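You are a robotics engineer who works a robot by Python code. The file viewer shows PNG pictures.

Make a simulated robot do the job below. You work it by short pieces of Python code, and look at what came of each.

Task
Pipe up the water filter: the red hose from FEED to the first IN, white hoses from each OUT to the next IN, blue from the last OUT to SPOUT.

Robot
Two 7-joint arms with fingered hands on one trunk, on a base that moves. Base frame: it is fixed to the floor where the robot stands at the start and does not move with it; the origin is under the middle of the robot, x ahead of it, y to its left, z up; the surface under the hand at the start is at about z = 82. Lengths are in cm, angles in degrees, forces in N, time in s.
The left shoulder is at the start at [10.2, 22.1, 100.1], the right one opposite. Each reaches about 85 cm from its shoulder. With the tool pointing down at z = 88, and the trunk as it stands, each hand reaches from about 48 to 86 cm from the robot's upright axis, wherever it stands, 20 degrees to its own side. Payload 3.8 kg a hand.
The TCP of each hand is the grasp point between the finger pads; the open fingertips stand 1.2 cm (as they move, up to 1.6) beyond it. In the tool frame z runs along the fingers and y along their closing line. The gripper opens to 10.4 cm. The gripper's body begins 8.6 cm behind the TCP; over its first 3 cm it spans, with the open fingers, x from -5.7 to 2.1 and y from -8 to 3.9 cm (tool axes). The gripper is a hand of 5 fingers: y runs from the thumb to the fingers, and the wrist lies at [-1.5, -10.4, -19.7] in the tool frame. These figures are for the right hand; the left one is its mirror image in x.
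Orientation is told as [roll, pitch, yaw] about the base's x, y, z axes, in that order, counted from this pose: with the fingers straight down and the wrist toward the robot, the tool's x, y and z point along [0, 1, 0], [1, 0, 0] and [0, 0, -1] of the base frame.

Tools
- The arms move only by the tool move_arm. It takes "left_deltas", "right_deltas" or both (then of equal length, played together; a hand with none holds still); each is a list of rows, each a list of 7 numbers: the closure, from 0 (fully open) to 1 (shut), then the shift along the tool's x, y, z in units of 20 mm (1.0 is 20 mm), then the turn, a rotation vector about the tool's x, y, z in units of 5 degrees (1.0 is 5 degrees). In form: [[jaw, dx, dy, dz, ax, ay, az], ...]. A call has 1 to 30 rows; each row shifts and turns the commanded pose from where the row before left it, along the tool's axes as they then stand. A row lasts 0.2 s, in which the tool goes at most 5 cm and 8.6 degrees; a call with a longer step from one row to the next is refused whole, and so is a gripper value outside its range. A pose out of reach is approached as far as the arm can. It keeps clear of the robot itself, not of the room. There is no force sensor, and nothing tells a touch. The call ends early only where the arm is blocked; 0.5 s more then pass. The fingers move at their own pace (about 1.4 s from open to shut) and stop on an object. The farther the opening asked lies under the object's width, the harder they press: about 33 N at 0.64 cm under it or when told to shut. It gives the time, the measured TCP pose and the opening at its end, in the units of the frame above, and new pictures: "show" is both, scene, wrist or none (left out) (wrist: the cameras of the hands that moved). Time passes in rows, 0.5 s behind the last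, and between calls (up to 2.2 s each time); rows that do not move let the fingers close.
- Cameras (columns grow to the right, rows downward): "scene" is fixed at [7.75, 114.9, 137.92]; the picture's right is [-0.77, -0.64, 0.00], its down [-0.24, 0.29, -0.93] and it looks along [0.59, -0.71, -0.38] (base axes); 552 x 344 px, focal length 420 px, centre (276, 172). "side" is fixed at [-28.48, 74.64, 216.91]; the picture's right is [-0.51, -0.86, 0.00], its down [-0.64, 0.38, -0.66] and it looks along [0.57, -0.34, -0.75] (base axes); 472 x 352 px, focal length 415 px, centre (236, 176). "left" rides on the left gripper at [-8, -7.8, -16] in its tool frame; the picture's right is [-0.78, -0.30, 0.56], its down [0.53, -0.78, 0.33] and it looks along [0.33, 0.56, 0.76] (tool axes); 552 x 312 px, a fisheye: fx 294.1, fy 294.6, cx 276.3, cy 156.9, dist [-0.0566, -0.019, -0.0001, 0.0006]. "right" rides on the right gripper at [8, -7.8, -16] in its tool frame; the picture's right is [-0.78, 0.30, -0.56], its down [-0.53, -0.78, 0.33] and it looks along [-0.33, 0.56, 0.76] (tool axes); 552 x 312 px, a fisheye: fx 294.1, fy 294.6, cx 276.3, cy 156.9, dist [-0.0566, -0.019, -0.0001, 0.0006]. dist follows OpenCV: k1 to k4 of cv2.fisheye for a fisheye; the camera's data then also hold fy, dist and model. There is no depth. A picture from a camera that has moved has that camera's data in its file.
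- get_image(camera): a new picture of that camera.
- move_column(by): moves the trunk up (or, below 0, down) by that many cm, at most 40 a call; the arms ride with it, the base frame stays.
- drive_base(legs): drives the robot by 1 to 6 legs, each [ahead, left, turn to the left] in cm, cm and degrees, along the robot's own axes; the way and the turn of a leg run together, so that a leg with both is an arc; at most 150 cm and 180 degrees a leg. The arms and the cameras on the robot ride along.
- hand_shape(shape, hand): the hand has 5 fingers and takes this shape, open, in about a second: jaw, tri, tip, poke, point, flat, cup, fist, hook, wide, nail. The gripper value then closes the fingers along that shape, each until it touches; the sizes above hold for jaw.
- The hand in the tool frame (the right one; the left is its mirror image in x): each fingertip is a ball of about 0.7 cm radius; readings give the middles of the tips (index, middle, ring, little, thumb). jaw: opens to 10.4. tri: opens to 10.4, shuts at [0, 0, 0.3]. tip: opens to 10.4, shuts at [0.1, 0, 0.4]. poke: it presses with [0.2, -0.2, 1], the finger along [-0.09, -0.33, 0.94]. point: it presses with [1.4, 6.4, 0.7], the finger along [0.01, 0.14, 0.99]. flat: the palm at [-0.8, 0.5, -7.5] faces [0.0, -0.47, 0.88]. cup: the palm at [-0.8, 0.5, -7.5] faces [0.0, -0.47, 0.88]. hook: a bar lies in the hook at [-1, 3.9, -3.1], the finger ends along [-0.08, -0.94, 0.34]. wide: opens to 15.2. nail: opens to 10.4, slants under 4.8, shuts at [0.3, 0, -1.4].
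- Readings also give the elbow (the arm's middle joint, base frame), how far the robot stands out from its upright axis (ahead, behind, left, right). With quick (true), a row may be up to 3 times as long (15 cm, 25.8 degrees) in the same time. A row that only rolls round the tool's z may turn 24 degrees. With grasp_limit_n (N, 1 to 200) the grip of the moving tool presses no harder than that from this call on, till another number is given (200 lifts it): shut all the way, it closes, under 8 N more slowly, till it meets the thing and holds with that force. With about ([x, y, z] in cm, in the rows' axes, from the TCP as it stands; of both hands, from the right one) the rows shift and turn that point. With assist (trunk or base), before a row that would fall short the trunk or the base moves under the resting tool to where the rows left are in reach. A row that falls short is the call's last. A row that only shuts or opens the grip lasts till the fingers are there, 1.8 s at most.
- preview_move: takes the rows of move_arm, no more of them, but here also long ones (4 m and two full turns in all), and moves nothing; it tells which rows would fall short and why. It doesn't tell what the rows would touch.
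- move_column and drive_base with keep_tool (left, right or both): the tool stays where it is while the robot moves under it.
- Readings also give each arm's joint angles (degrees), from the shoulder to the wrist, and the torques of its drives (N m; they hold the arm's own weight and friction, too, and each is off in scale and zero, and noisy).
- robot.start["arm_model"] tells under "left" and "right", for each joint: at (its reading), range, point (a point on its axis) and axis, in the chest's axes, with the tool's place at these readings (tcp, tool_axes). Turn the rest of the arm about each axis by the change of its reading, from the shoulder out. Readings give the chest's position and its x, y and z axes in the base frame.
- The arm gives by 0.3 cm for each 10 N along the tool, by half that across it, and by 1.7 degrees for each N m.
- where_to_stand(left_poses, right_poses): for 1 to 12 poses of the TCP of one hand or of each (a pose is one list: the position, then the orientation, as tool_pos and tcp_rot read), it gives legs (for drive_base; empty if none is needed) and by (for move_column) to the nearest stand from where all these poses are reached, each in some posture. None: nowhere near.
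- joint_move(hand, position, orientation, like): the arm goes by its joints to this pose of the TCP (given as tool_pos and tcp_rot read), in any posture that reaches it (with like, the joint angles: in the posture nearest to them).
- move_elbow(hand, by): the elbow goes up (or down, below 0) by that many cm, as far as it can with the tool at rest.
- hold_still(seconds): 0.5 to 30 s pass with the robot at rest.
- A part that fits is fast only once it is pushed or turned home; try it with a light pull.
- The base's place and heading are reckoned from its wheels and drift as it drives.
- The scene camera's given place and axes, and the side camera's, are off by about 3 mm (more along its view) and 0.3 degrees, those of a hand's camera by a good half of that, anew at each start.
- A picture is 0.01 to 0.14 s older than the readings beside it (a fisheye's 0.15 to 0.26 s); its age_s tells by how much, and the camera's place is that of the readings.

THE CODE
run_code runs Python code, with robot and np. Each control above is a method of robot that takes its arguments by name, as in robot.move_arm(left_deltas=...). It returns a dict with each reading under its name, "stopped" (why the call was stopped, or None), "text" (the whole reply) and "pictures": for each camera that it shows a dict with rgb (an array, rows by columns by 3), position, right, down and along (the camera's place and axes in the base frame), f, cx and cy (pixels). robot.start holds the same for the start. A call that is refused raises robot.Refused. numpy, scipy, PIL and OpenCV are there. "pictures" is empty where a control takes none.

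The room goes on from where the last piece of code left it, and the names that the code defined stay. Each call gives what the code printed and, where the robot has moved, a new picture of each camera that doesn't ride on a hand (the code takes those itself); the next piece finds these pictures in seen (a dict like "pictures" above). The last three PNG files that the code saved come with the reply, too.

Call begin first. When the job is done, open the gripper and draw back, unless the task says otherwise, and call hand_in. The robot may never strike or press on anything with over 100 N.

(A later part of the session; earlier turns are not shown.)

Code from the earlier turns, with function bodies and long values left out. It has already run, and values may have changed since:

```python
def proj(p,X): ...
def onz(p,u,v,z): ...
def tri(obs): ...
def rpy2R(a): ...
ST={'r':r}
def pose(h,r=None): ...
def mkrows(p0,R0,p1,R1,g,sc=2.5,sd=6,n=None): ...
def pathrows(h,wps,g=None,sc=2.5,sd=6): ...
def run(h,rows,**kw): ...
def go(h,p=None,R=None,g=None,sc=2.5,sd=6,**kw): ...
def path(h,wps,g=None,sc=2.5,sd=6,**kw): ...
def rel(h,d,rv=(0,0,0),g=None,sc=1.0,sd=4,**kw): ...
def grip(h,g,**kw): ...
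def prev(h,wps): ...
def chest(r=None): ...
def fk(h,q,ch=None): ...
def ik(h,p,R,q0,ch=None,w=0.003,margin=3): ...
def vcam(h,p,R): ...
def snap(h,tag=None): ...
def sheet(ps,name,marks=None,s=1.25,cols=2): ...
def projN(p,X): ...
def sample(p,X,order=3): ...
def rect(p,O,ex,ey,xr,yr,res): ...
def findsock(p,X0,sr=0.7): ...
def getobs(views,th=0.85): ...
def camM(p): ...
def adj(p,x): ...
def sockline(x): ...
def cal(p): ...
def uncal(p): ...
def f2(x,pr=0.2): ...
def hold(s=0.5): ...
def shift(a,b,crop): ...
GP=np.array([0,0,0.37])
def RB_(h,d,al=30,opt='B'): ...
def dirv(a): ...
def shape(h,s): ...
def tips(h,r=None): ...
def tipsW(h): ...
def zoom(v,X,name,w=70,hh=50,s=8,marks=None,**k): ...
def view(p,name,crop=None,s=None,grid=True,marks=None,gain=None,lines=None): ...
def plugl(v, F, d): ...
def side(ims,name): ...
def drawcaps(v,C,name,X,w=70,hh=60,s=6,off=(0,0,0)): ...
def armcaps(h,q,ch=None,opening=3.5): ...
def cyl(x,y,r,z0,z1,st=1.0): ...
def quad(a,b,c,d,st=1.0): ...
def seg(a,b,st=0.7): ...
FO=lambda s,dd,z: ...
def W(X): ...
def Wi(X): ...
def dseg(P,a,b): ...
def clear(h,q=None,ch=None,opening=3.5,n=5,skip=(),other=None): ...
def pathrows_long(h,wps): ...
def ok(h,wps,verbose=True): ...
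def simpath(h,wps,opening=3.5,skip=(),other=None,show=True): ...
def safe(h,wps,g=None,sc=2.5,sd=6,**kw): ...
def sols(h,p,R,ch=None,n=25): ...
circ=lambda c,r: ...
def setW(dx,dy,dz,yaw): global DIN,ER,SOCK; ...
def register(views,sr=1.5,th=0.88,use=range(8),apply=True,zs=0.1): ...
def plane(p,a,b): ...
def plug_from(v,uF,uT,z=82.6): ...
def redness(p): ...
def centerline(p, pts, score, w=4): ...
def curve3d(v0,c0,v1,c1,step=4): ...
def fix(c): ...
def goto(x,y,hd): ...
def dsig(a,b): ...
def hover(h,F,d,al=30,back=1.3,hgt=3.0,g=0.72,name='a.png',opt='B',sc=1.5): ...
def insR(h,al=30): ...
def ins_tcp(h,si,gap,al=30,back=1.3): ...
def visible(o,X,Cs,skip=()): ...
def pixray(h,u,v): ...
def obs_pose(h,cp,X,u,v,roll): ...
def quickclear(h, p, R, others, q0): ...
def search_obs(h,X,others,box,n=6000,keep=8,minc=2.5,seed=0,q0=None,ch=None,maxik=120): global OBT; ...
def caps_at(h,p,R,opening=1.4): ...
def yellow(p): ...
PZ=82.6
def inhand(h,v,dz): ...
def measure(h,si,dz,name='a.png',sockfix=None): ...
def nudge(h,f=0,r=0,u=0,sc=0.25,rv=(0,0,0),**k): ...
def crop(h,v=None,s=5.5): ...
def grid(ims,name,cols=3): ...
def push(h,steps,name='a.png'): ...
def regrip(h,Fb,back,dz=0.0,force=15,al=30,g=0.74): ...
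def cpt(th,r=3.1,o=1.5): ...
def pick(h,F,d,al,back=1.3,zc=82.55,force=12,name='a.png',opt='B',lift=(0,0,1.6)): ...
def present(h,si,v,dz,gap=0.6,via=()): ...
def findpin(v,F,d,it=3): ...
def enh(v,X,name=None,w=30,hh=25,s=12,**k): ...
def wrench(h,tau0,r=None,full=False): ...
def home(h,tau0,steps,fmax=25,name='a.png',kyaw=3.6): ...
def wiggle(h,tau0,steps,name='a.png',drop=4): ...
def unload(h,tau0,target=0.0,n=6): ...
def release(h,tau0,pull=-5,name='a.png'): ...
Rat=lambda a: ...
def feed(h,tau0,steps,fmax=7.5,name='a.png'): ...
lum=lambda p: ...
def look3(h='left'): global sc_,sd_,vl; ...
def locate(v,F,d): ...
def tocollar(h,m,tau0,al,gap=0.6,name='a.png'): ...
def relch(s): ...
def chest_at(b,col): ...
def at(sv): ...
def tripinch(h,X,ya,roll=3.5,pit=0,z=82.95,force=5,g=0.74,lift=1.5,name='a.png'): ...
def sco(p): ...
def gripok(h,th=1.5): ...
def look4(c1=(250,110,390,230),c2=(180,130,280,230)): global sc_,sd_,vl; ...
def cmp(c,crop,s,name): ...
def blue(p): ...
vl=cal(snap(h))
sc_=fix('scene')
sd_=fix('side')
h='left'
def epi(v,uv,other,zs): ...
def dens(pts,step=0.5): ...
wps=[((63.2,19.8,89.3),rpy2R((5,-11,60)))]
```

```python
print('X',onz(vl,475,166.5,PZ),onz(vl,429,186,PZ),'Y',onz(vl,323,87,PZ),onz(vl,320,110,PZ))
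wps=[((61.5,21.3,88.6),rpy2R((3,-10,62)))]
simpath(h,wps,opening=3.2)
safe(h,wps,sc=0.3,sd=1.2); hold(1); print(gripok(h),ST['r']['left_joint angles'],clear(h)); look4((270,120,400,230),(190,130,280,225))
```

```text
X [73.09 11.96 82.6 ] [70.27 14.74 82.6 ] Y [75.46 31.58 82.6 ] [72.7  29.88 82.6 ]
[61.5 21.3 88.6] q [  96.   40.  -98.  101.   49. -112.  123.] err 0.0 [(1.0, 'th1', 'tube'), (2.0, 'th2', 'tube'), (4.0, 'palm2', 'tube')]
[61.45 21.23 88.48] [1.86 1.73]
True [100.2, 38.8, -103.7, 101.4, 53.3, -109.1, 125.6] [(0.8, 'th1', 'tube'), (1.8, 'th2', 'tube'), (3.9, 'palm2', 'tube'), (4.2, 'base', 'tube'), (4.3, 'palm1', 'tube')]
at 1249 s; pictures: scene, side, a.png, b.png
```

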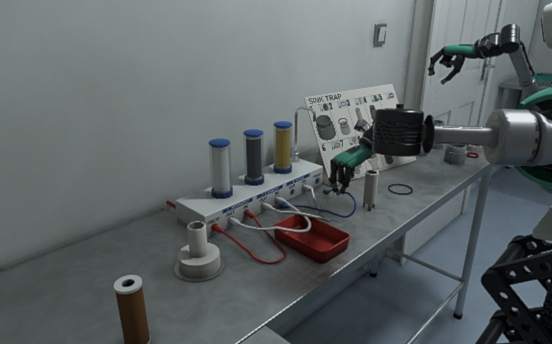

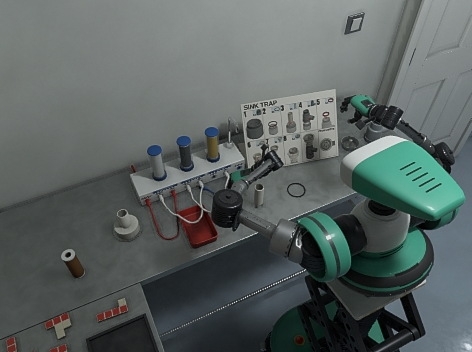

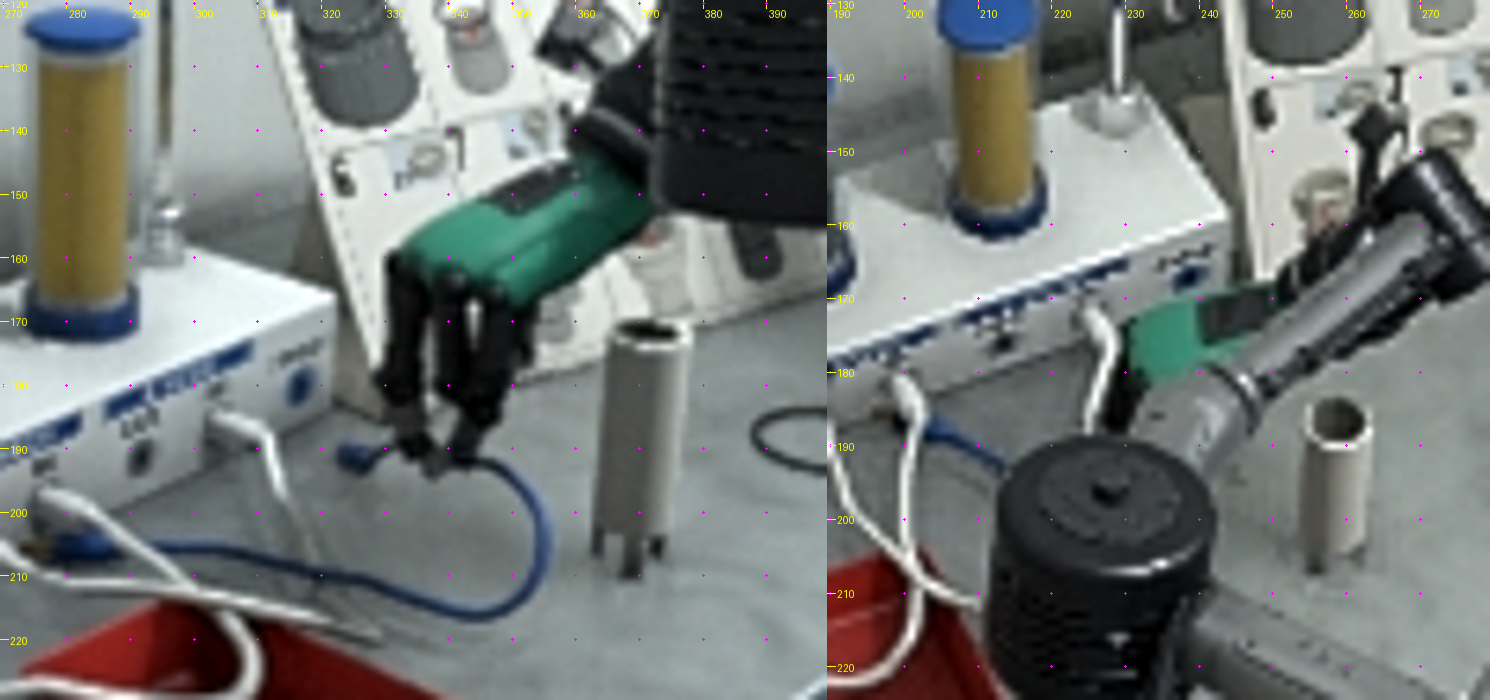

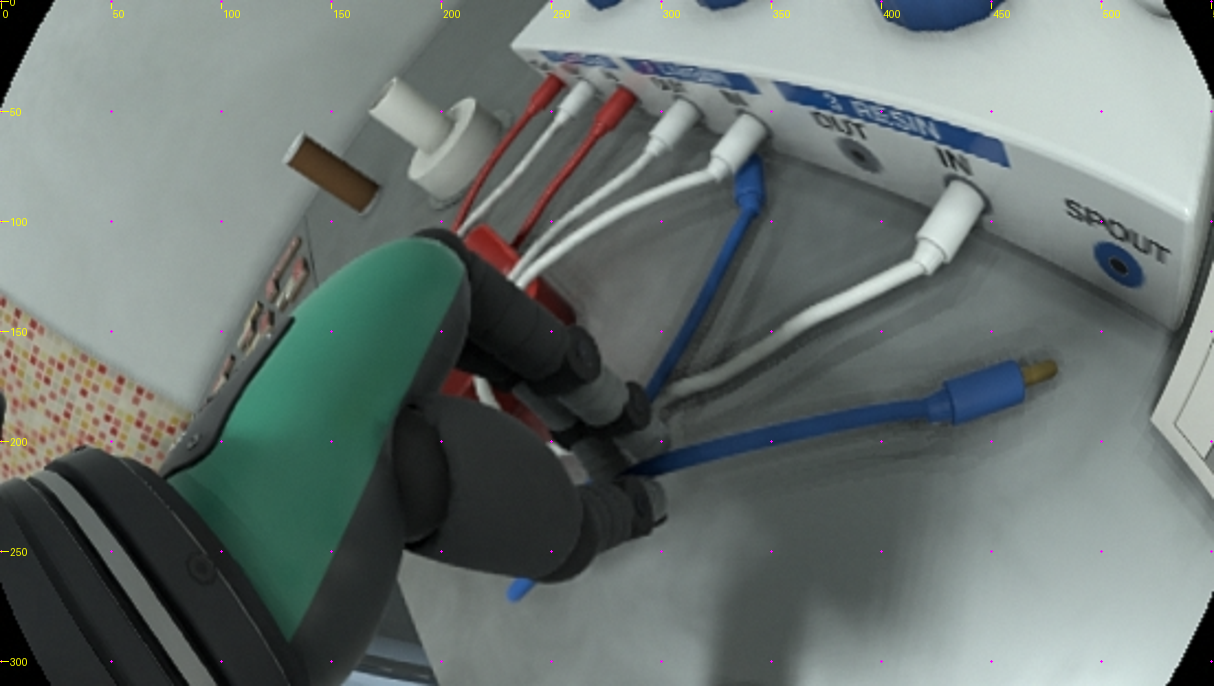

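```python
rel(h,(0.5,0,0),sc=0.3); grip(h,0.8); hold(1)
wps=[((62.5,21.3,93),None),((64,19,99),rpy2R((0,-10,62)))]
simpath(h,wps,opening=2.5); 
look4((270,120,400,230),(190,130,280,225))
```

```text
[62.5 21.3 93. ] q [ 104.   39. -101.  100.   56. -111.  121.] err 0.0 [(3.5, 'th1', 'tube'), (4.2, 'th2', 'tube'), (7.1, 'curl2', 'tube')]
[64. 19. 99.] q [ 112.   35. -101.   97.   61. -112.  120.] err 0.0 [(5.7, 'th2', 'tube'), (6.0, 'th1', 'tube'), (8.9, 'curl2', 'tube'), (10.6, 'idx2', 'tube')]
at 1252 s; pictures: scene, side, a.png, b.png
```

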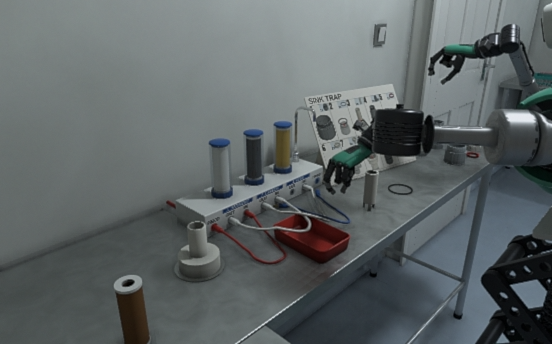

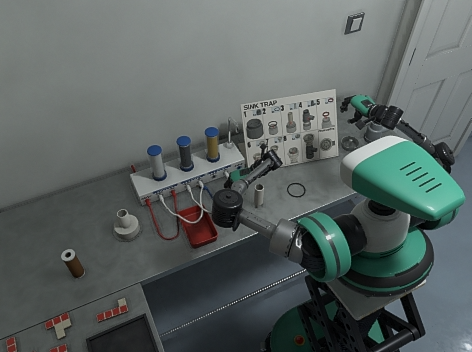

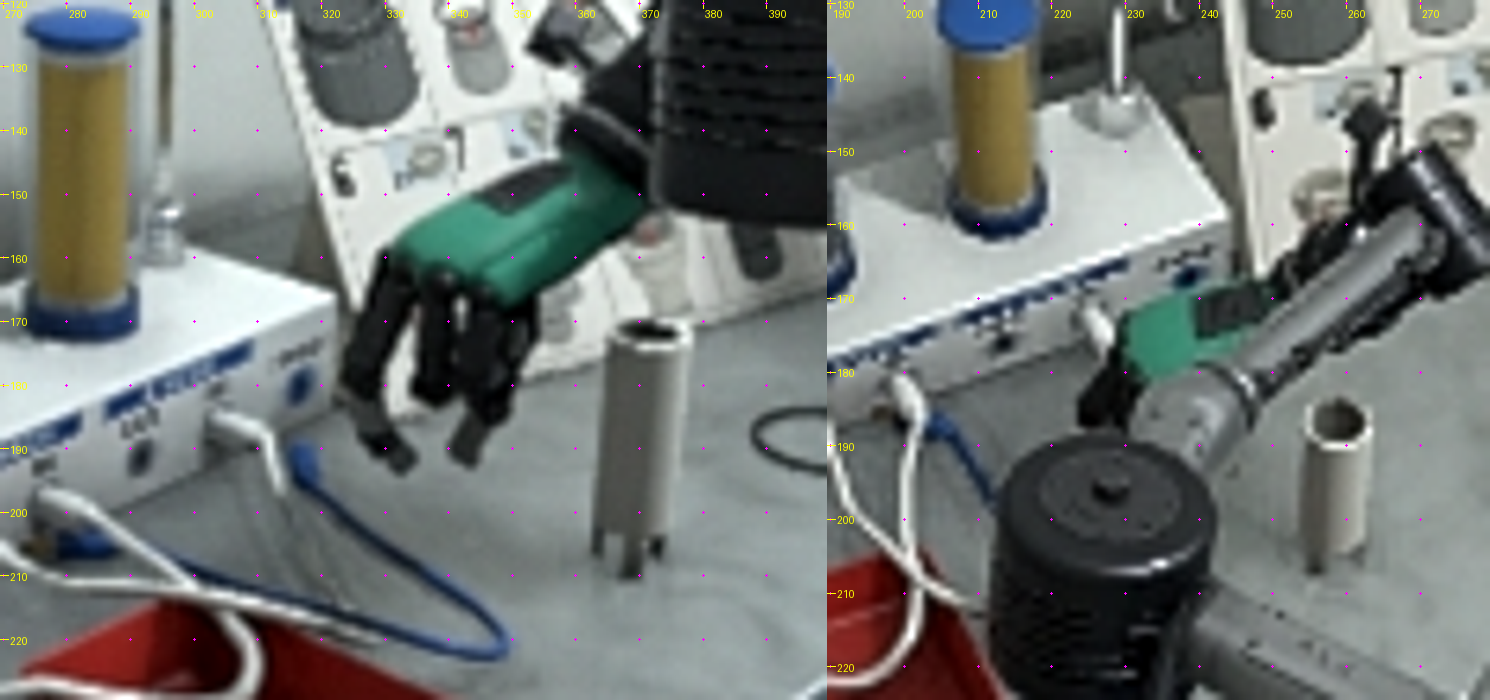

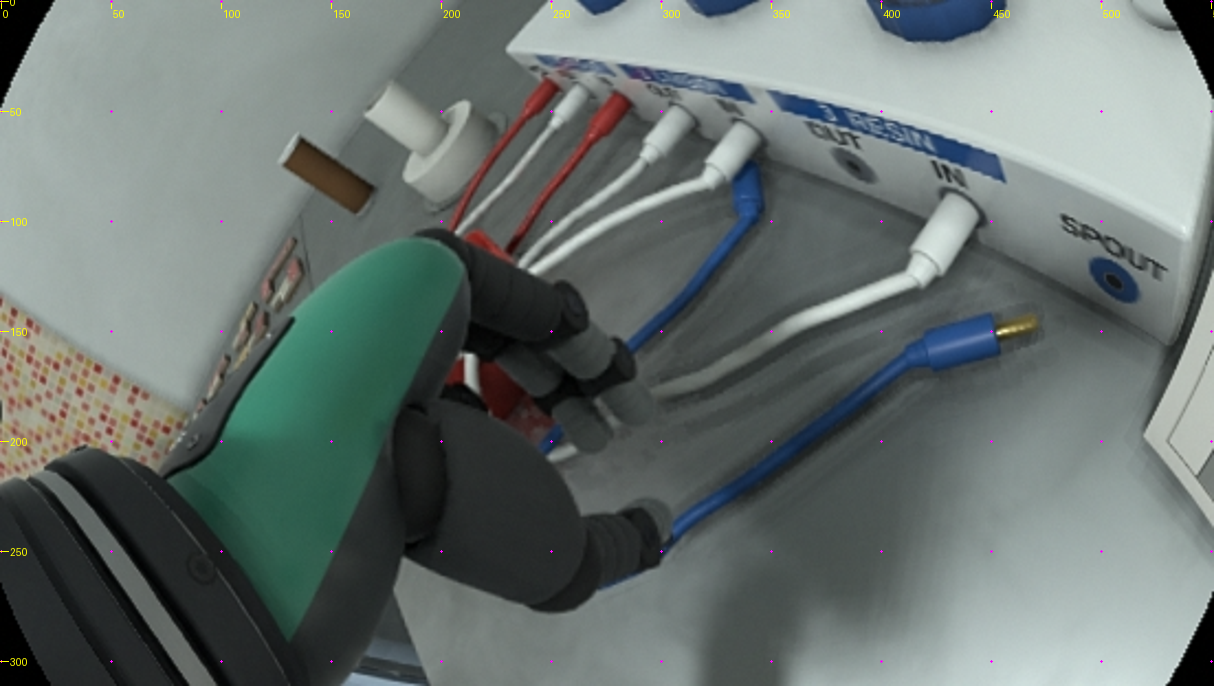

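```python
print('X',onz(vl,471,146,PZ),onz(vl,421,159,PZ))
safe(h,wps,sc=1.0,sd=3); shape(h,'tip'); grip(h,0.72); 
safe(h,[((60,20,101),rpy2R((-10,-12,45)))],sc=1.5,sd=4); hold(); look4((270,120,400,230),(190,130,280,225)); print(ST['r']['left_joint angles'])
```

```text
X [73.47 14.51 82.6 ] [70.8  17.84 82.6 ]
[128.7, 52.1, -114.0, 124.2, 57.1, -95.2, 120.1]
at 1261 s; pictures: scene, side, a.png, b.png
```

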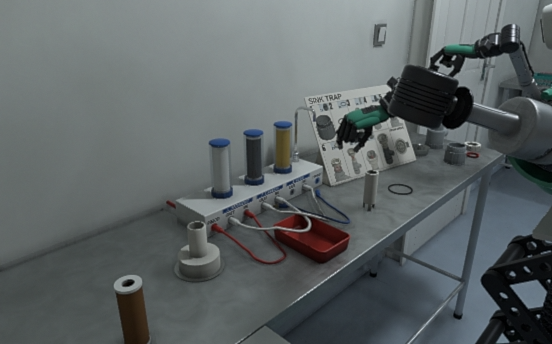

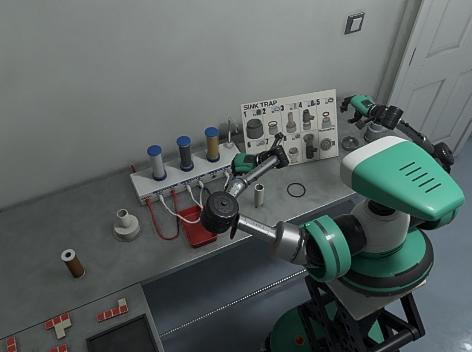

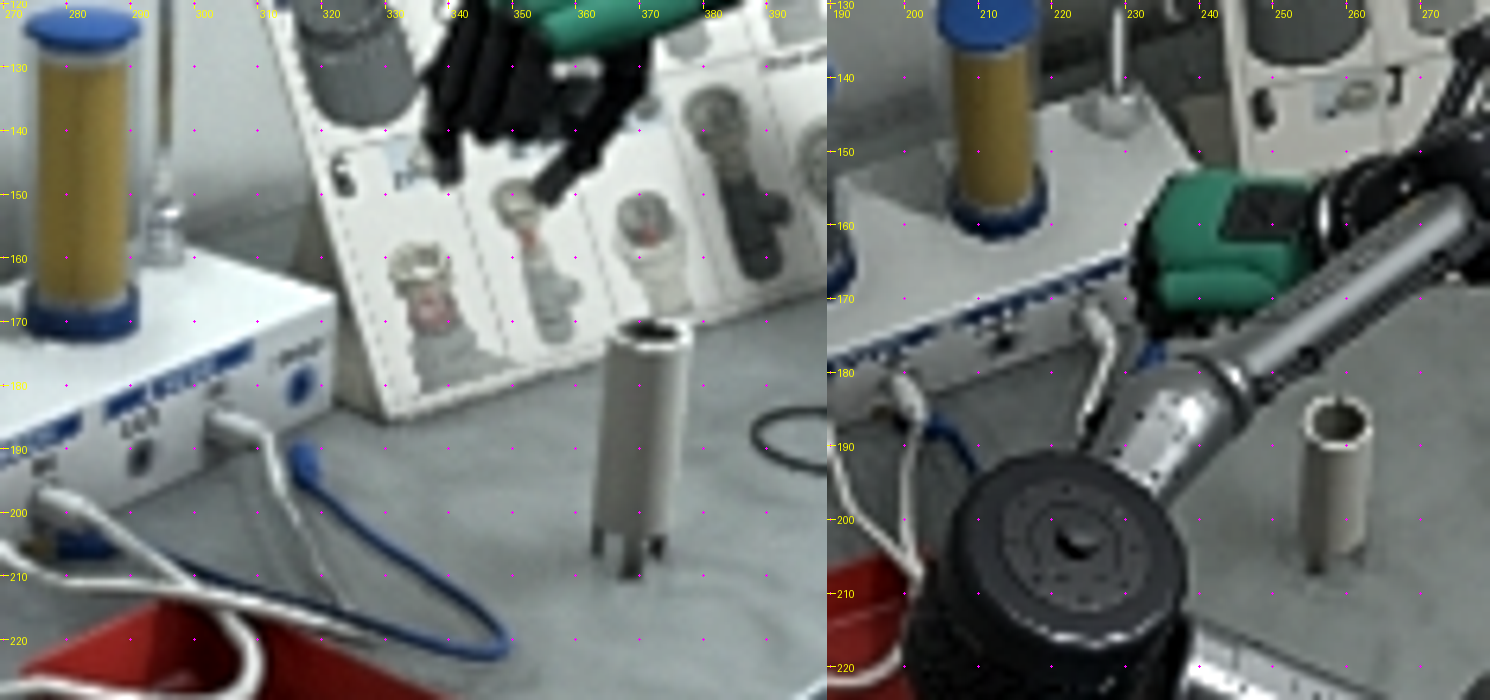

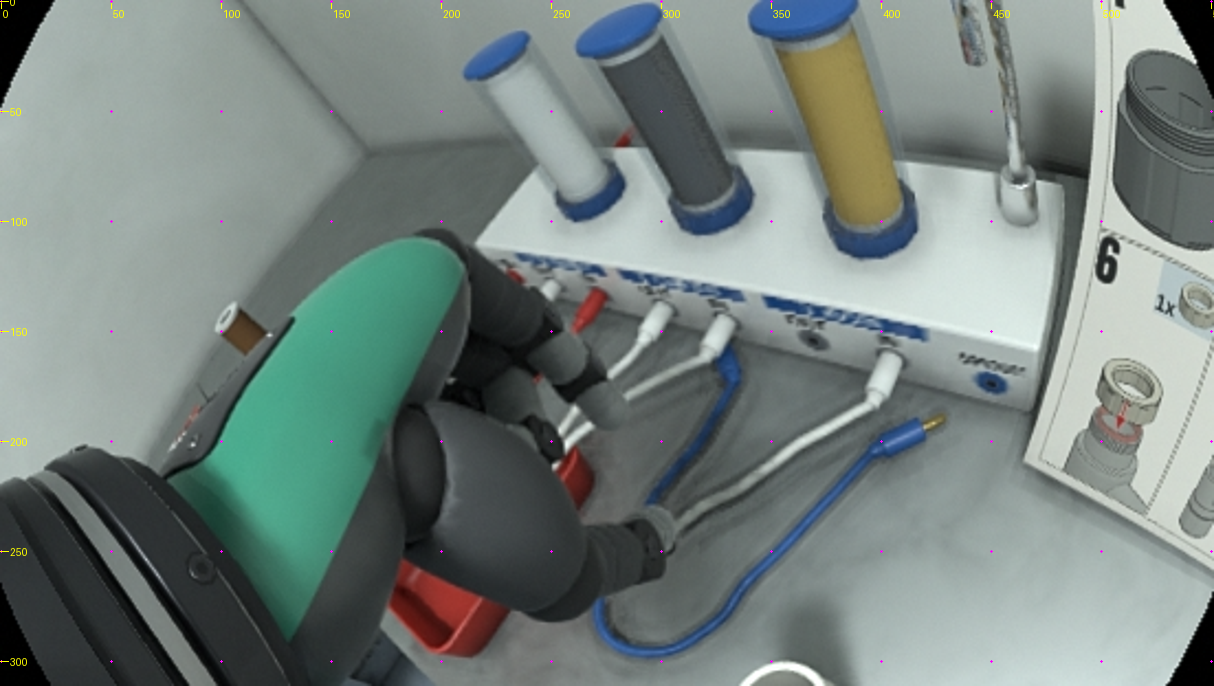

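```python
view(vl,'a.png',(250,130,480,312),6,gain=1)
print('Xleg',[onz(vl,*uv,82.35).round(1).tolist() for uv in [(396,206),(380,222),(360,244),(340,266),(324,285),(305,295),(285,294),(273,284),(272,274)]])
print('Yleg',[onz(vl,*uv,82.35).round(1).tolist() for uv in [(333,176),(322,194),(308,212),(296,228)]])
for z in (82.5,83.3,84): print('white',z,[onz(vl,*uv,z).round(1).tolist() for uv in [(395,183),(370,198),(350,212),(330,226),(308,239)]])
print([proj(sc_,onz(vl,350,212,z)) for z in (82.5,83.3,84)],[proj(sc_,onz(vl,308,239,z)) for z in (82.5,83.3,84)])
view(sc_,'b.png',(265,175,365,230),13,gain=1)
```

```text
Xleg [[70.4, 18.2, 82.4], [67.8, 19.5, 82.4], [64.4, 20.9, 82.4], [60.9, 22.2, 82.4], [58.0, 23.0, 82.4], [55.8, 24.7, 82.4], [54.8, 27.3, 82.4], [55.3, 29.6, 82.4], [56.5, 30.5, 82.4]]
Yleg [[72.9, 28.9, 82.4], [69.7, 29.2, 82.4], [66.5, 30.0, 82.4], [63.8, 30.6, 82.4]]
white 82.5 [[73.6, 19.4, 82.5], [70.7, 22.1, 82.5], [68.1, 24.0, 82.5], [65.5, 25.8, 82.5], [62.8, 28.0, 82.5]]
white 83.3 [[73.1, 19.1, 83.3], [70.3, 21.7, 83.3], [67.8, 23.6, 83.3], [65.2, 25.4, 83.3], [62.7, 27.5, 83.3]]
white 84 [[72.8, 18.9, 84.0], [70.0, 21.5, 84.0], [67.5, 23.3, 84.0], [65.0, 25.1, 84.0], [62.5, 27.1, 84.0]]
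[array([313.15, 204.39]), array([314.8 , 201.79]), array([316.26, 199.5 ])] [array([320.39, 214.89]), array([321.96, 211.92]), array([323.34, 209.31])]
at 1261 s; pictures: a.png, b.png
```

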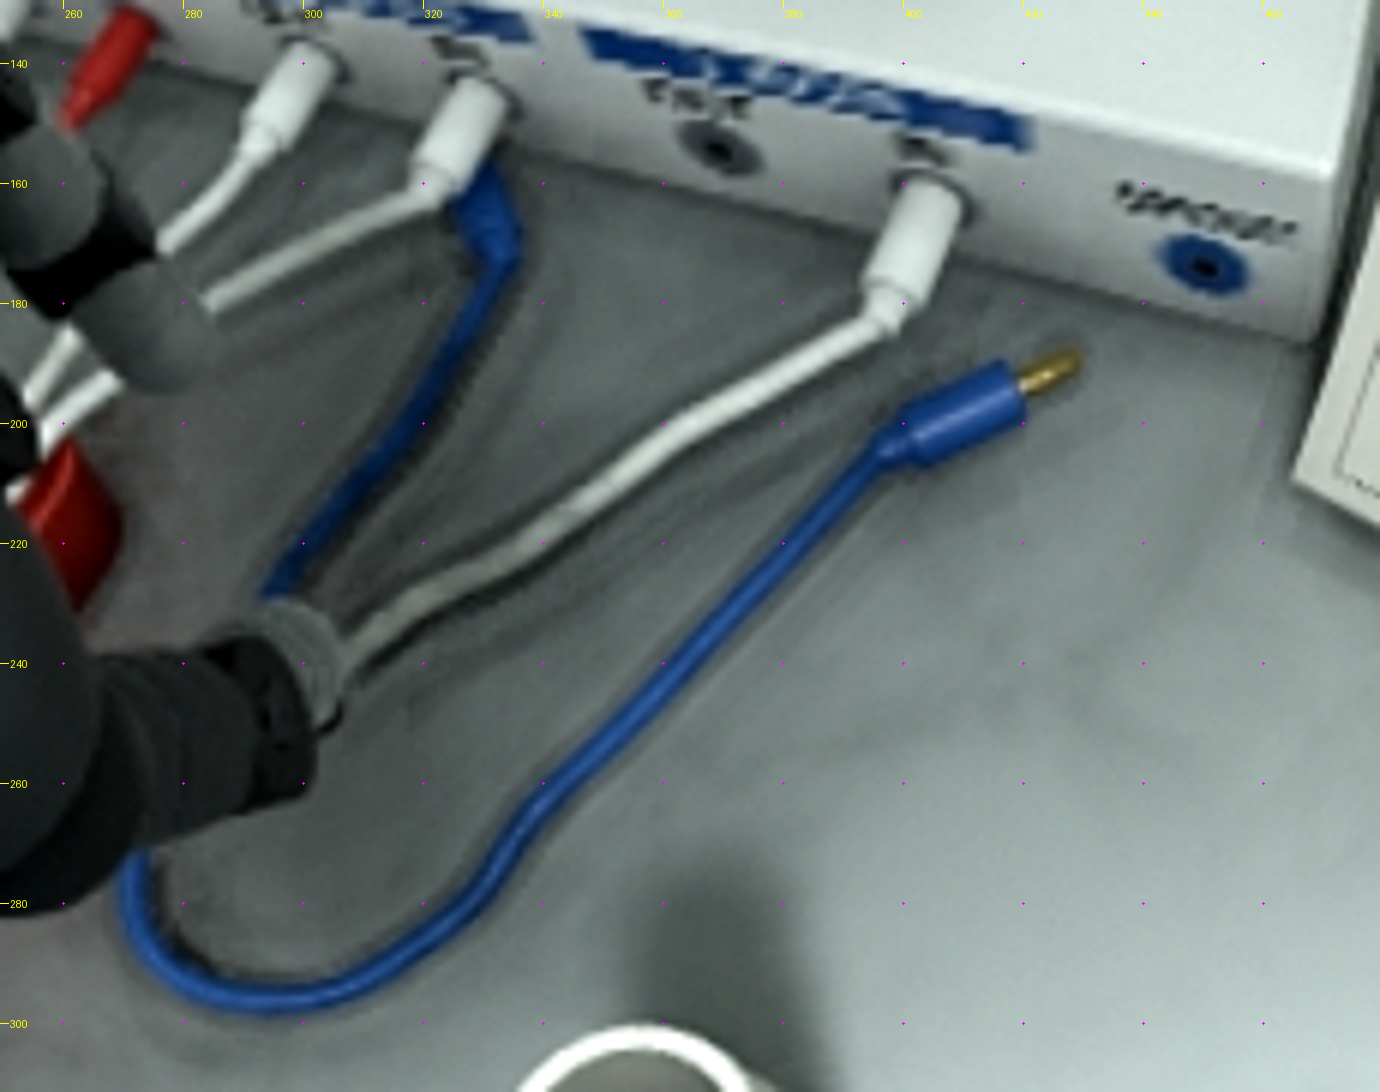

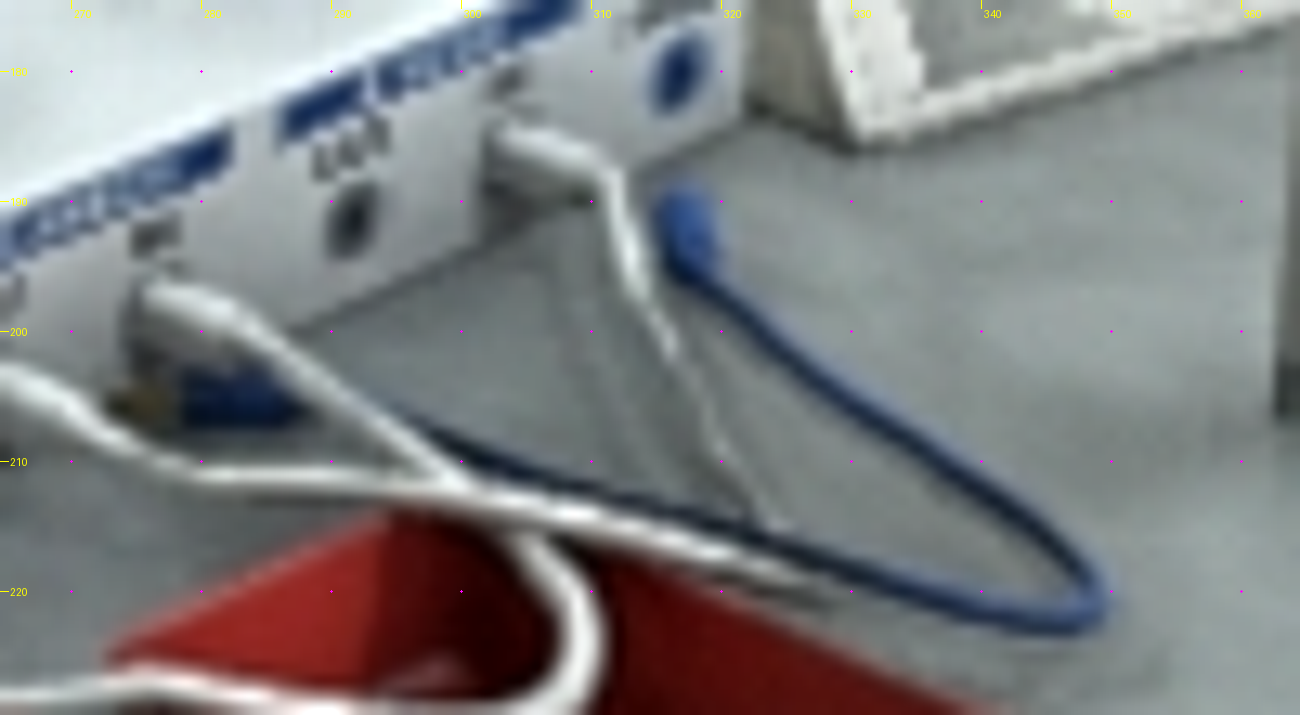

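```python
print(GP)
for R_ in [(3.5,0,68),(-10,0,68)]:
    simpath(h,[((66.5,20.1,90),rpy2R(R_)),((66.5,20.1,82.95),rpy2R(R_)),((65,15.5,85),rpy2R(R_))],opening=2)
```

```text
[0.   0.   0.37]
[66.5 20.1 90. ] q [ 111.   30. -113.   83.   73.  -97.  121.] err 0.0 [(3.7, 'cam', 'spout'), (5.1, 'strut', 'spout'), (5.6, 'th1', 'tube'), (5.6, 'th2', 'tube')]
[66.5  20.1  82.95] q [ 104.   28. -116.   79.   70.  -91.  125.] err 0.0 [(3.1, 'idx1', 'table'), (3.5, 'cam', 'spout'), (3.7, 'curl', 'table'), (4.8, 'strut', 'spout')]
[65.  15.5 85. ] q [ 105.   24. -114.   81.   72.  -96.  128.] err 0.0 [(2.8, 'palm2', 'tube'), (4.1, 'curl2', 'tube'), (5.0, 'base', 'tube')]
[66.5 20.1 90. ] q [ 112.   38. -114.   96.   64.  -91.  134.] err 0.0 [(5.1, 'th1', 'tube'), (5.6, 'th2', 'tube'), (6.4, 'palm2', 'tube'), (7.0, 'curl2', 'tube')]
[66.5  20.1  82.95] q [ 105.   36. -117.   92.   60.  -85.  139.] err 0.0 [(1.5, 'base', 'tube'), (2.1, 'palm2', 'tube'), (3.2, 'idx1', 'table'), (5.7, 'th1', 'tube')]
[65.  15.5 85. ] q [ 106.   31. -114.   94.   63.  -90.  142.] err 0.0 [(0.4, 'palm2', 'tube'), (2.5, 'base', 'tube'), (3.0, 'curl2', 'tube')]
at 1261 s; pictures: none, as the robot has not moved
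```

```python
shape(h,'tri'); grip(h,0.78)
Rp=rpy2R([3.5,0,68]); wps=[((65,20,97),rpy2R((0,-4,62))),((66.5,20.1,90),Rp),((66.5,20.1,86),Rp)]
simpath(h,wps,opening=2.2); safe(h,wps,sc=1.5,sd=4); hold(); vl=cal(snap(h)); print(clear(h))
view(vl,'a.png',(200,110,440,290),5,gain=1,marks=[(66.5,20.1,82.35)],lines=[[(70.4,18.2,82.4),(67.8,19.5,82.4),(64.4,20.9,82.4),(60.9,22.2,82.4)]]); print(tipsW(h))
```

```text
[65. 20. 97.] q [ 119.   35. -112.   94.   71. -101.  120.] err 0.0 [(6.8, 'th2', 'tube'), (8.4, 'th1', 'tube'), (10.1, 'idx2', 'tube'), (10.7, 'cam', 'spout')]
[66.5 20.1 90. ] q [ 111.   30. -113.   83.   73.  -97.  121.] err 0.0 [(3.7, 'cam', 'spout'), (5.1, 'strut', 'spout'), (6.8, 'th1', 'tube'), (7.4, 'th2', 'tube')]
[66.5 20.1 86. ] q [ 107.   29. -115.   81.   71.  -94.  123.] err 0.0 [(3.5, 'cam', 'spout'), (4.8, 'strut', 'spout'), (5.3, 'palm2', 'tube')]
[(3.6, 'cam', 'spout'), (4.9, 'strut', 'spout'), (5.2, 'palm2', 'tube'), (5.7, 'base', 'tube'), (6.2, 'idx1', 'table')]
[[67.88 21.54 85.48]
 [66.3  22.3  85.59]
 [64.1  20.38 91.62]
 [63.04 20.68 92.35]
 [65.61 18.27 85.75]]
at 1267 s; pictures: scene, side, a.png
```

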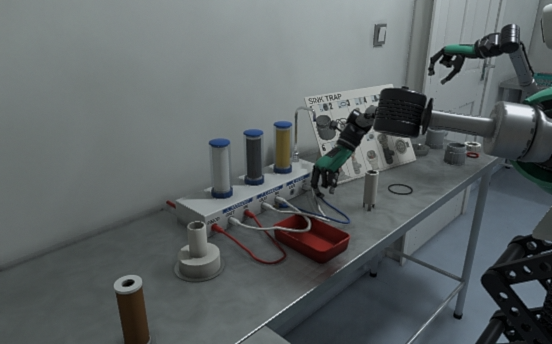

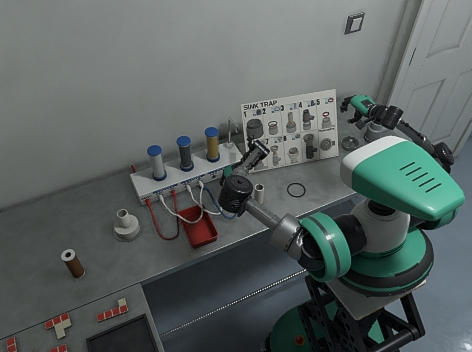

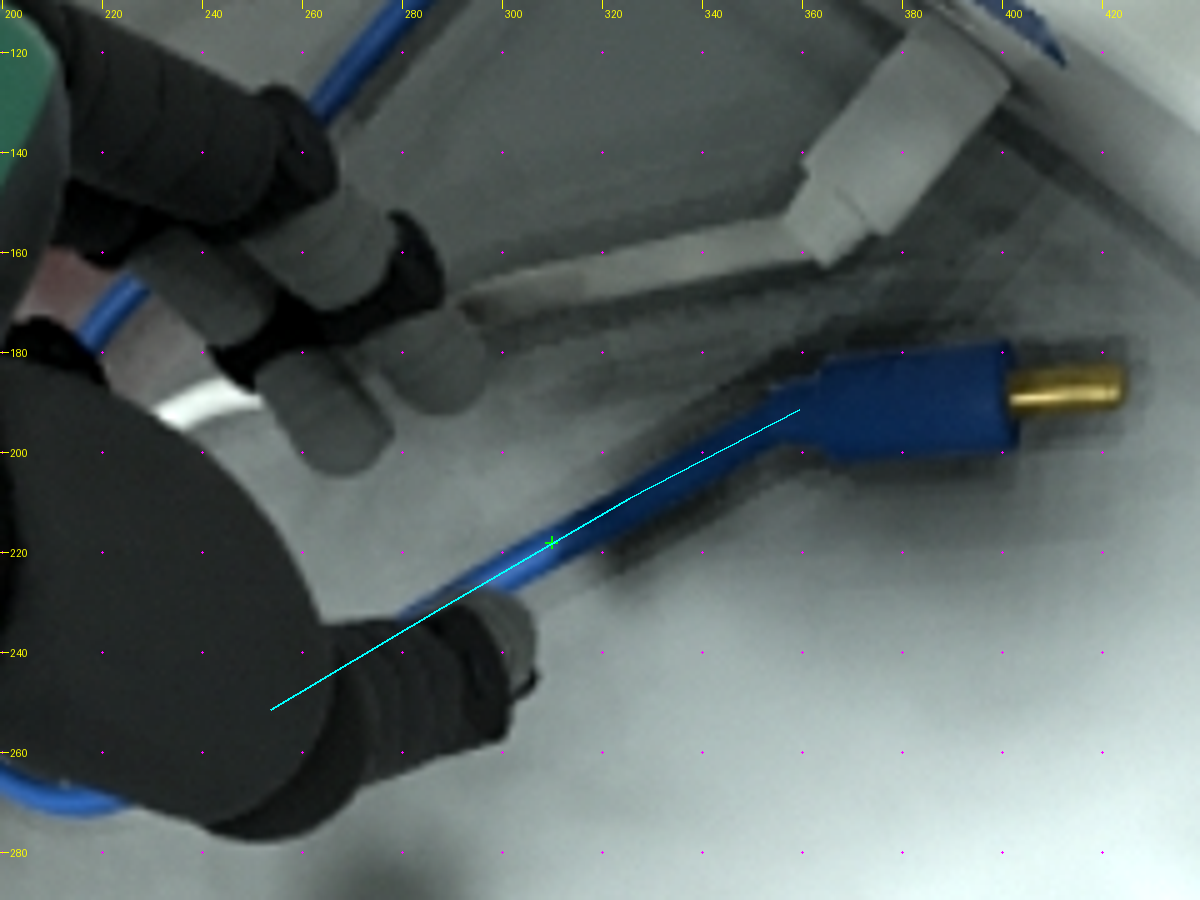

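```python
vv=tripinch(h,np.array([66.4,19.95]),68,g=0.78,lift=1.5)
```

```text
[66.4  19.95 85.5 ] q [ 107.   29. -115.   81.   71.  -93.  124.] err 0.0 [(3.6, 'cam', 'spout'), (4.9, 'palm2', 'tube'), (4.9, 'strut', 'spout')]
[66.4  19.95 83.2 ] q [ 104.   28. -116.   80.   70.  -91.  125.] err 0.0 [(3.4, 'idx1', 'table'), (3.6, 'cam', 'spout'), (3.9, 'palm2', 'tube')]
[66.52 19.92 83.34] [82.86 82.96 83.08] F [-0.4 -0.3 -3.7]
0.0 [66.45 20.05 83.31] [-1.06  0.42  0.48  0.76  0.51  0.44 -0.01 -0.94  0.4 ] [1.72 1.64] F [ 0.3  0.9 -4.5]
0.0 [-1.06  0.42  0.48  0.76  0.51  0.44 -0.01 -0.94  0.4 ] [1.72 1.64]
at 1275 s; pictures: scene, side, a.png
```

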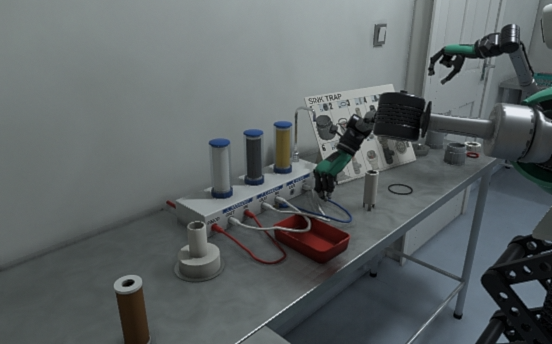

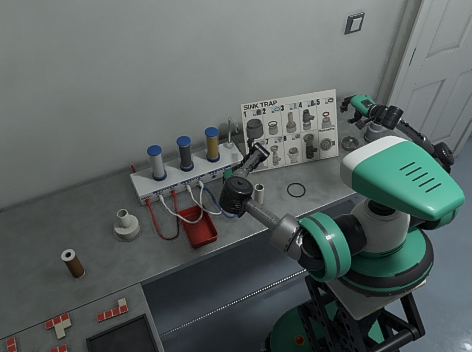

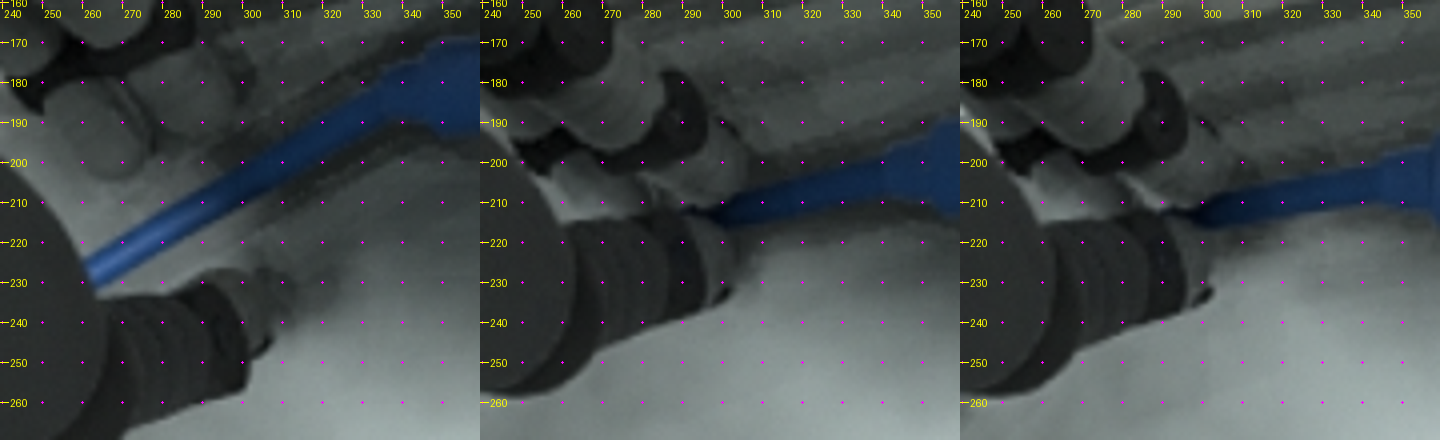

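```python
rel(h,(0,0,0.9),sc=0.3); hold(); print(gripok(h)); vl=cal(snap(h)); view(vl,'a.png',(240,110,480,290),5,gain=1)
```

```text
[66.52 20.02 85.39] [1.72 1.64]
True
at 1276 s; pictures: scene, side, a.png
```

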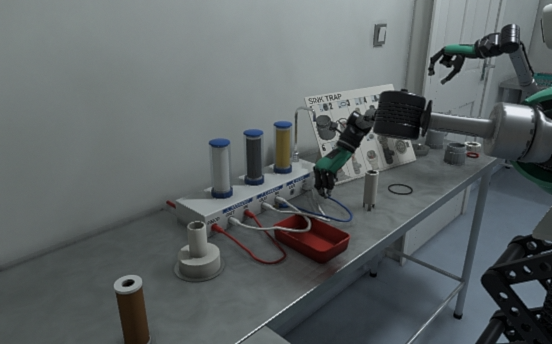

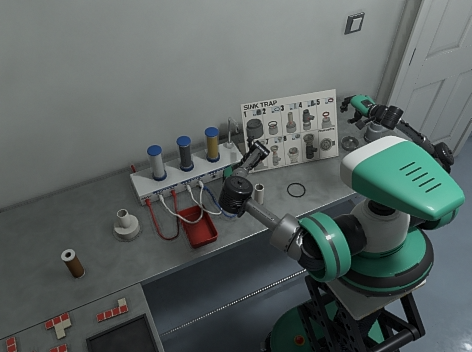

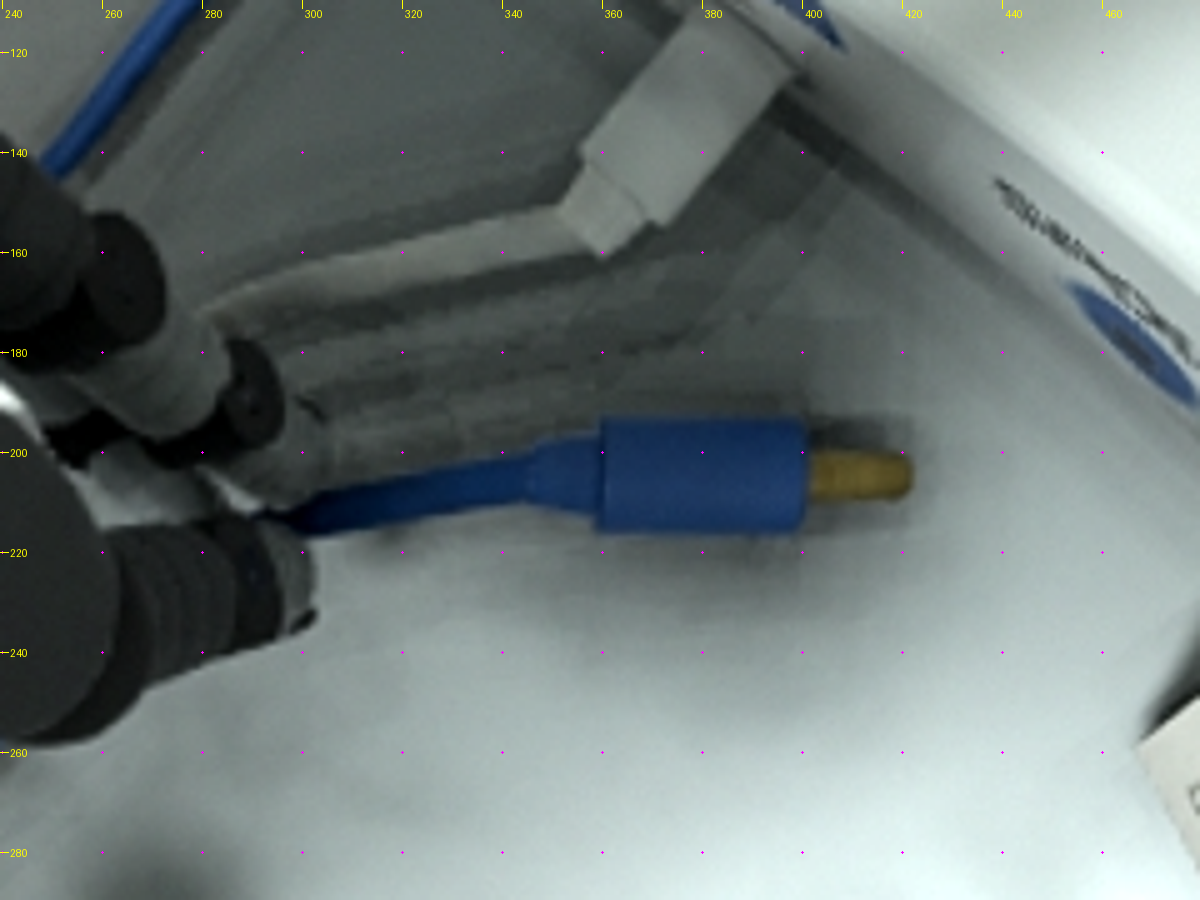

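```python
print(onz(vl,420,204.5,82.25),onz(vl,345,205,83.9))
p0=pose(h)[0]
wps=[(p0+[-0.9,-1.2,0.3],None),(p0+[-1.5,-3.4,0.3],None)]; simpath(h,wps,opening=0.5); safe(h,wps,sc=0.4); hold(); print(gripok(h)); vl=cal(snap(h)); view(vl,'a.png',(240,110,480,290),5,gain=1)
```

```text
[72.47 13.8  82.25] [69.52 17.34 83.9 ]
[65.62 18.82 85.69] q [ 106.   29. -114.   83.   71.  -95.  126.] err 0.0 [(4.1, 'palm2', 'tube'), (4.8, 'cam', 'spout'), (5.1, 'base', 'tube')]
[65.02 16.62 85.69] q [ 106.   26. -113.   82.   71.  -96.  128.] err 0.0 [(3.3, 'palm2', 'tube'), (4.4, 'curl2', 'tube'), (5.1, 'base', 'tube')]
[64.94 16.7  85.75] [1.72 1.64]
True
at 1279 s; pictures: scene, side, a.png
```

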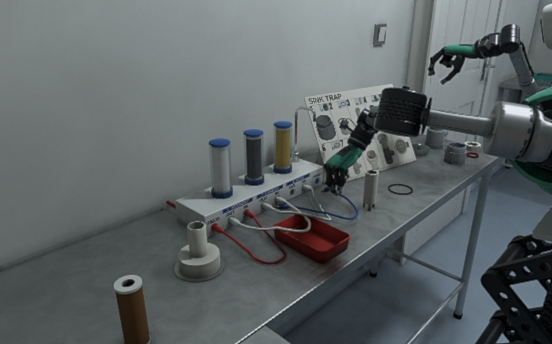

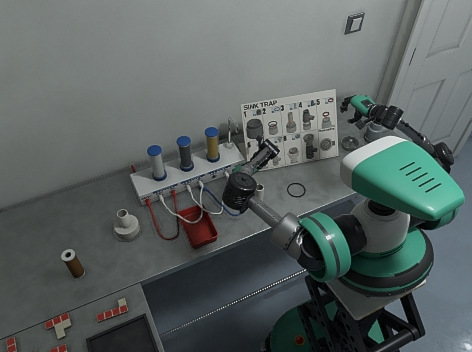

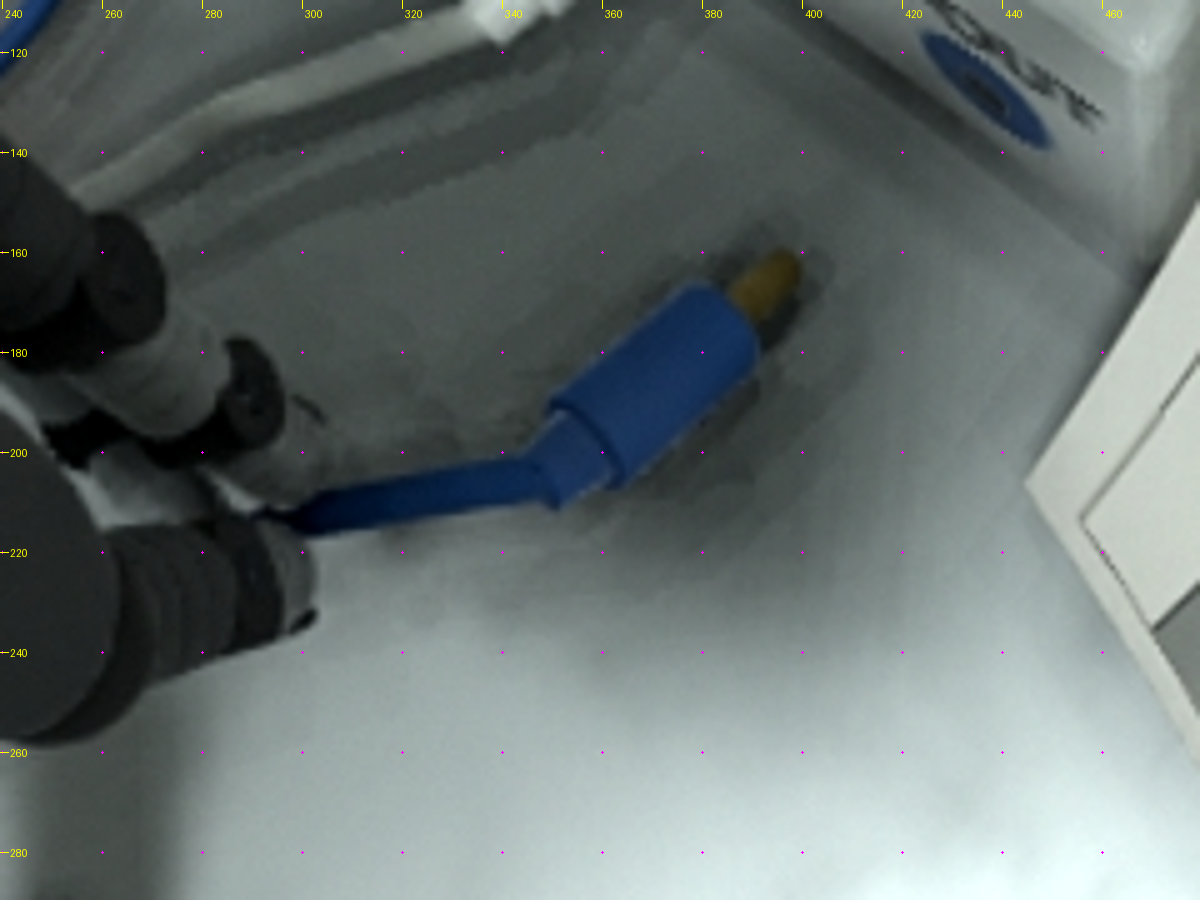

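```python
print(onz(vl,397,162,82.25),onz(vl,346,205,84.2))
p0=pose(h)[0]
wps=[(np.r_[p0[0]+0.3,p0[1]-0.5,83.6],None),(np.r_[p0[0]+1.0,p0[1]-1.3,83.3],None)]; simpath(h,wps,opening=2); safe(h,wps,sc=0.4); hold(); grip(h,0.8); hold(); rel(h,(0,0,3),sc=0.8); hold(); vl=cal(snap(h)); view(vl,'a.png',(240,110,480,290),5,gain=1)
```

```text
[72.11 13.83 82.25] [67.87 14.11 84.2 ]
[65.24 16.2  83.6 ] q [ 104.   24. -114.   80.   71.  -94.  128.] err 0.0 [(2.5, 'palm2', 'tube'), (3.8, 'idx1', 'table'), (4.1, 'base', 'tube')]
[65.94 15.4  83.3 ] q [ 103.   22. -114.   77.   71.  -94.  127.] err 0.0 [(3.2, 'palm2', 'tube'), (3.5, 'idx1', 'table'), (4.1, 'curl', 'table')]
at 1286 s; pictures: scene, side, a.png
```

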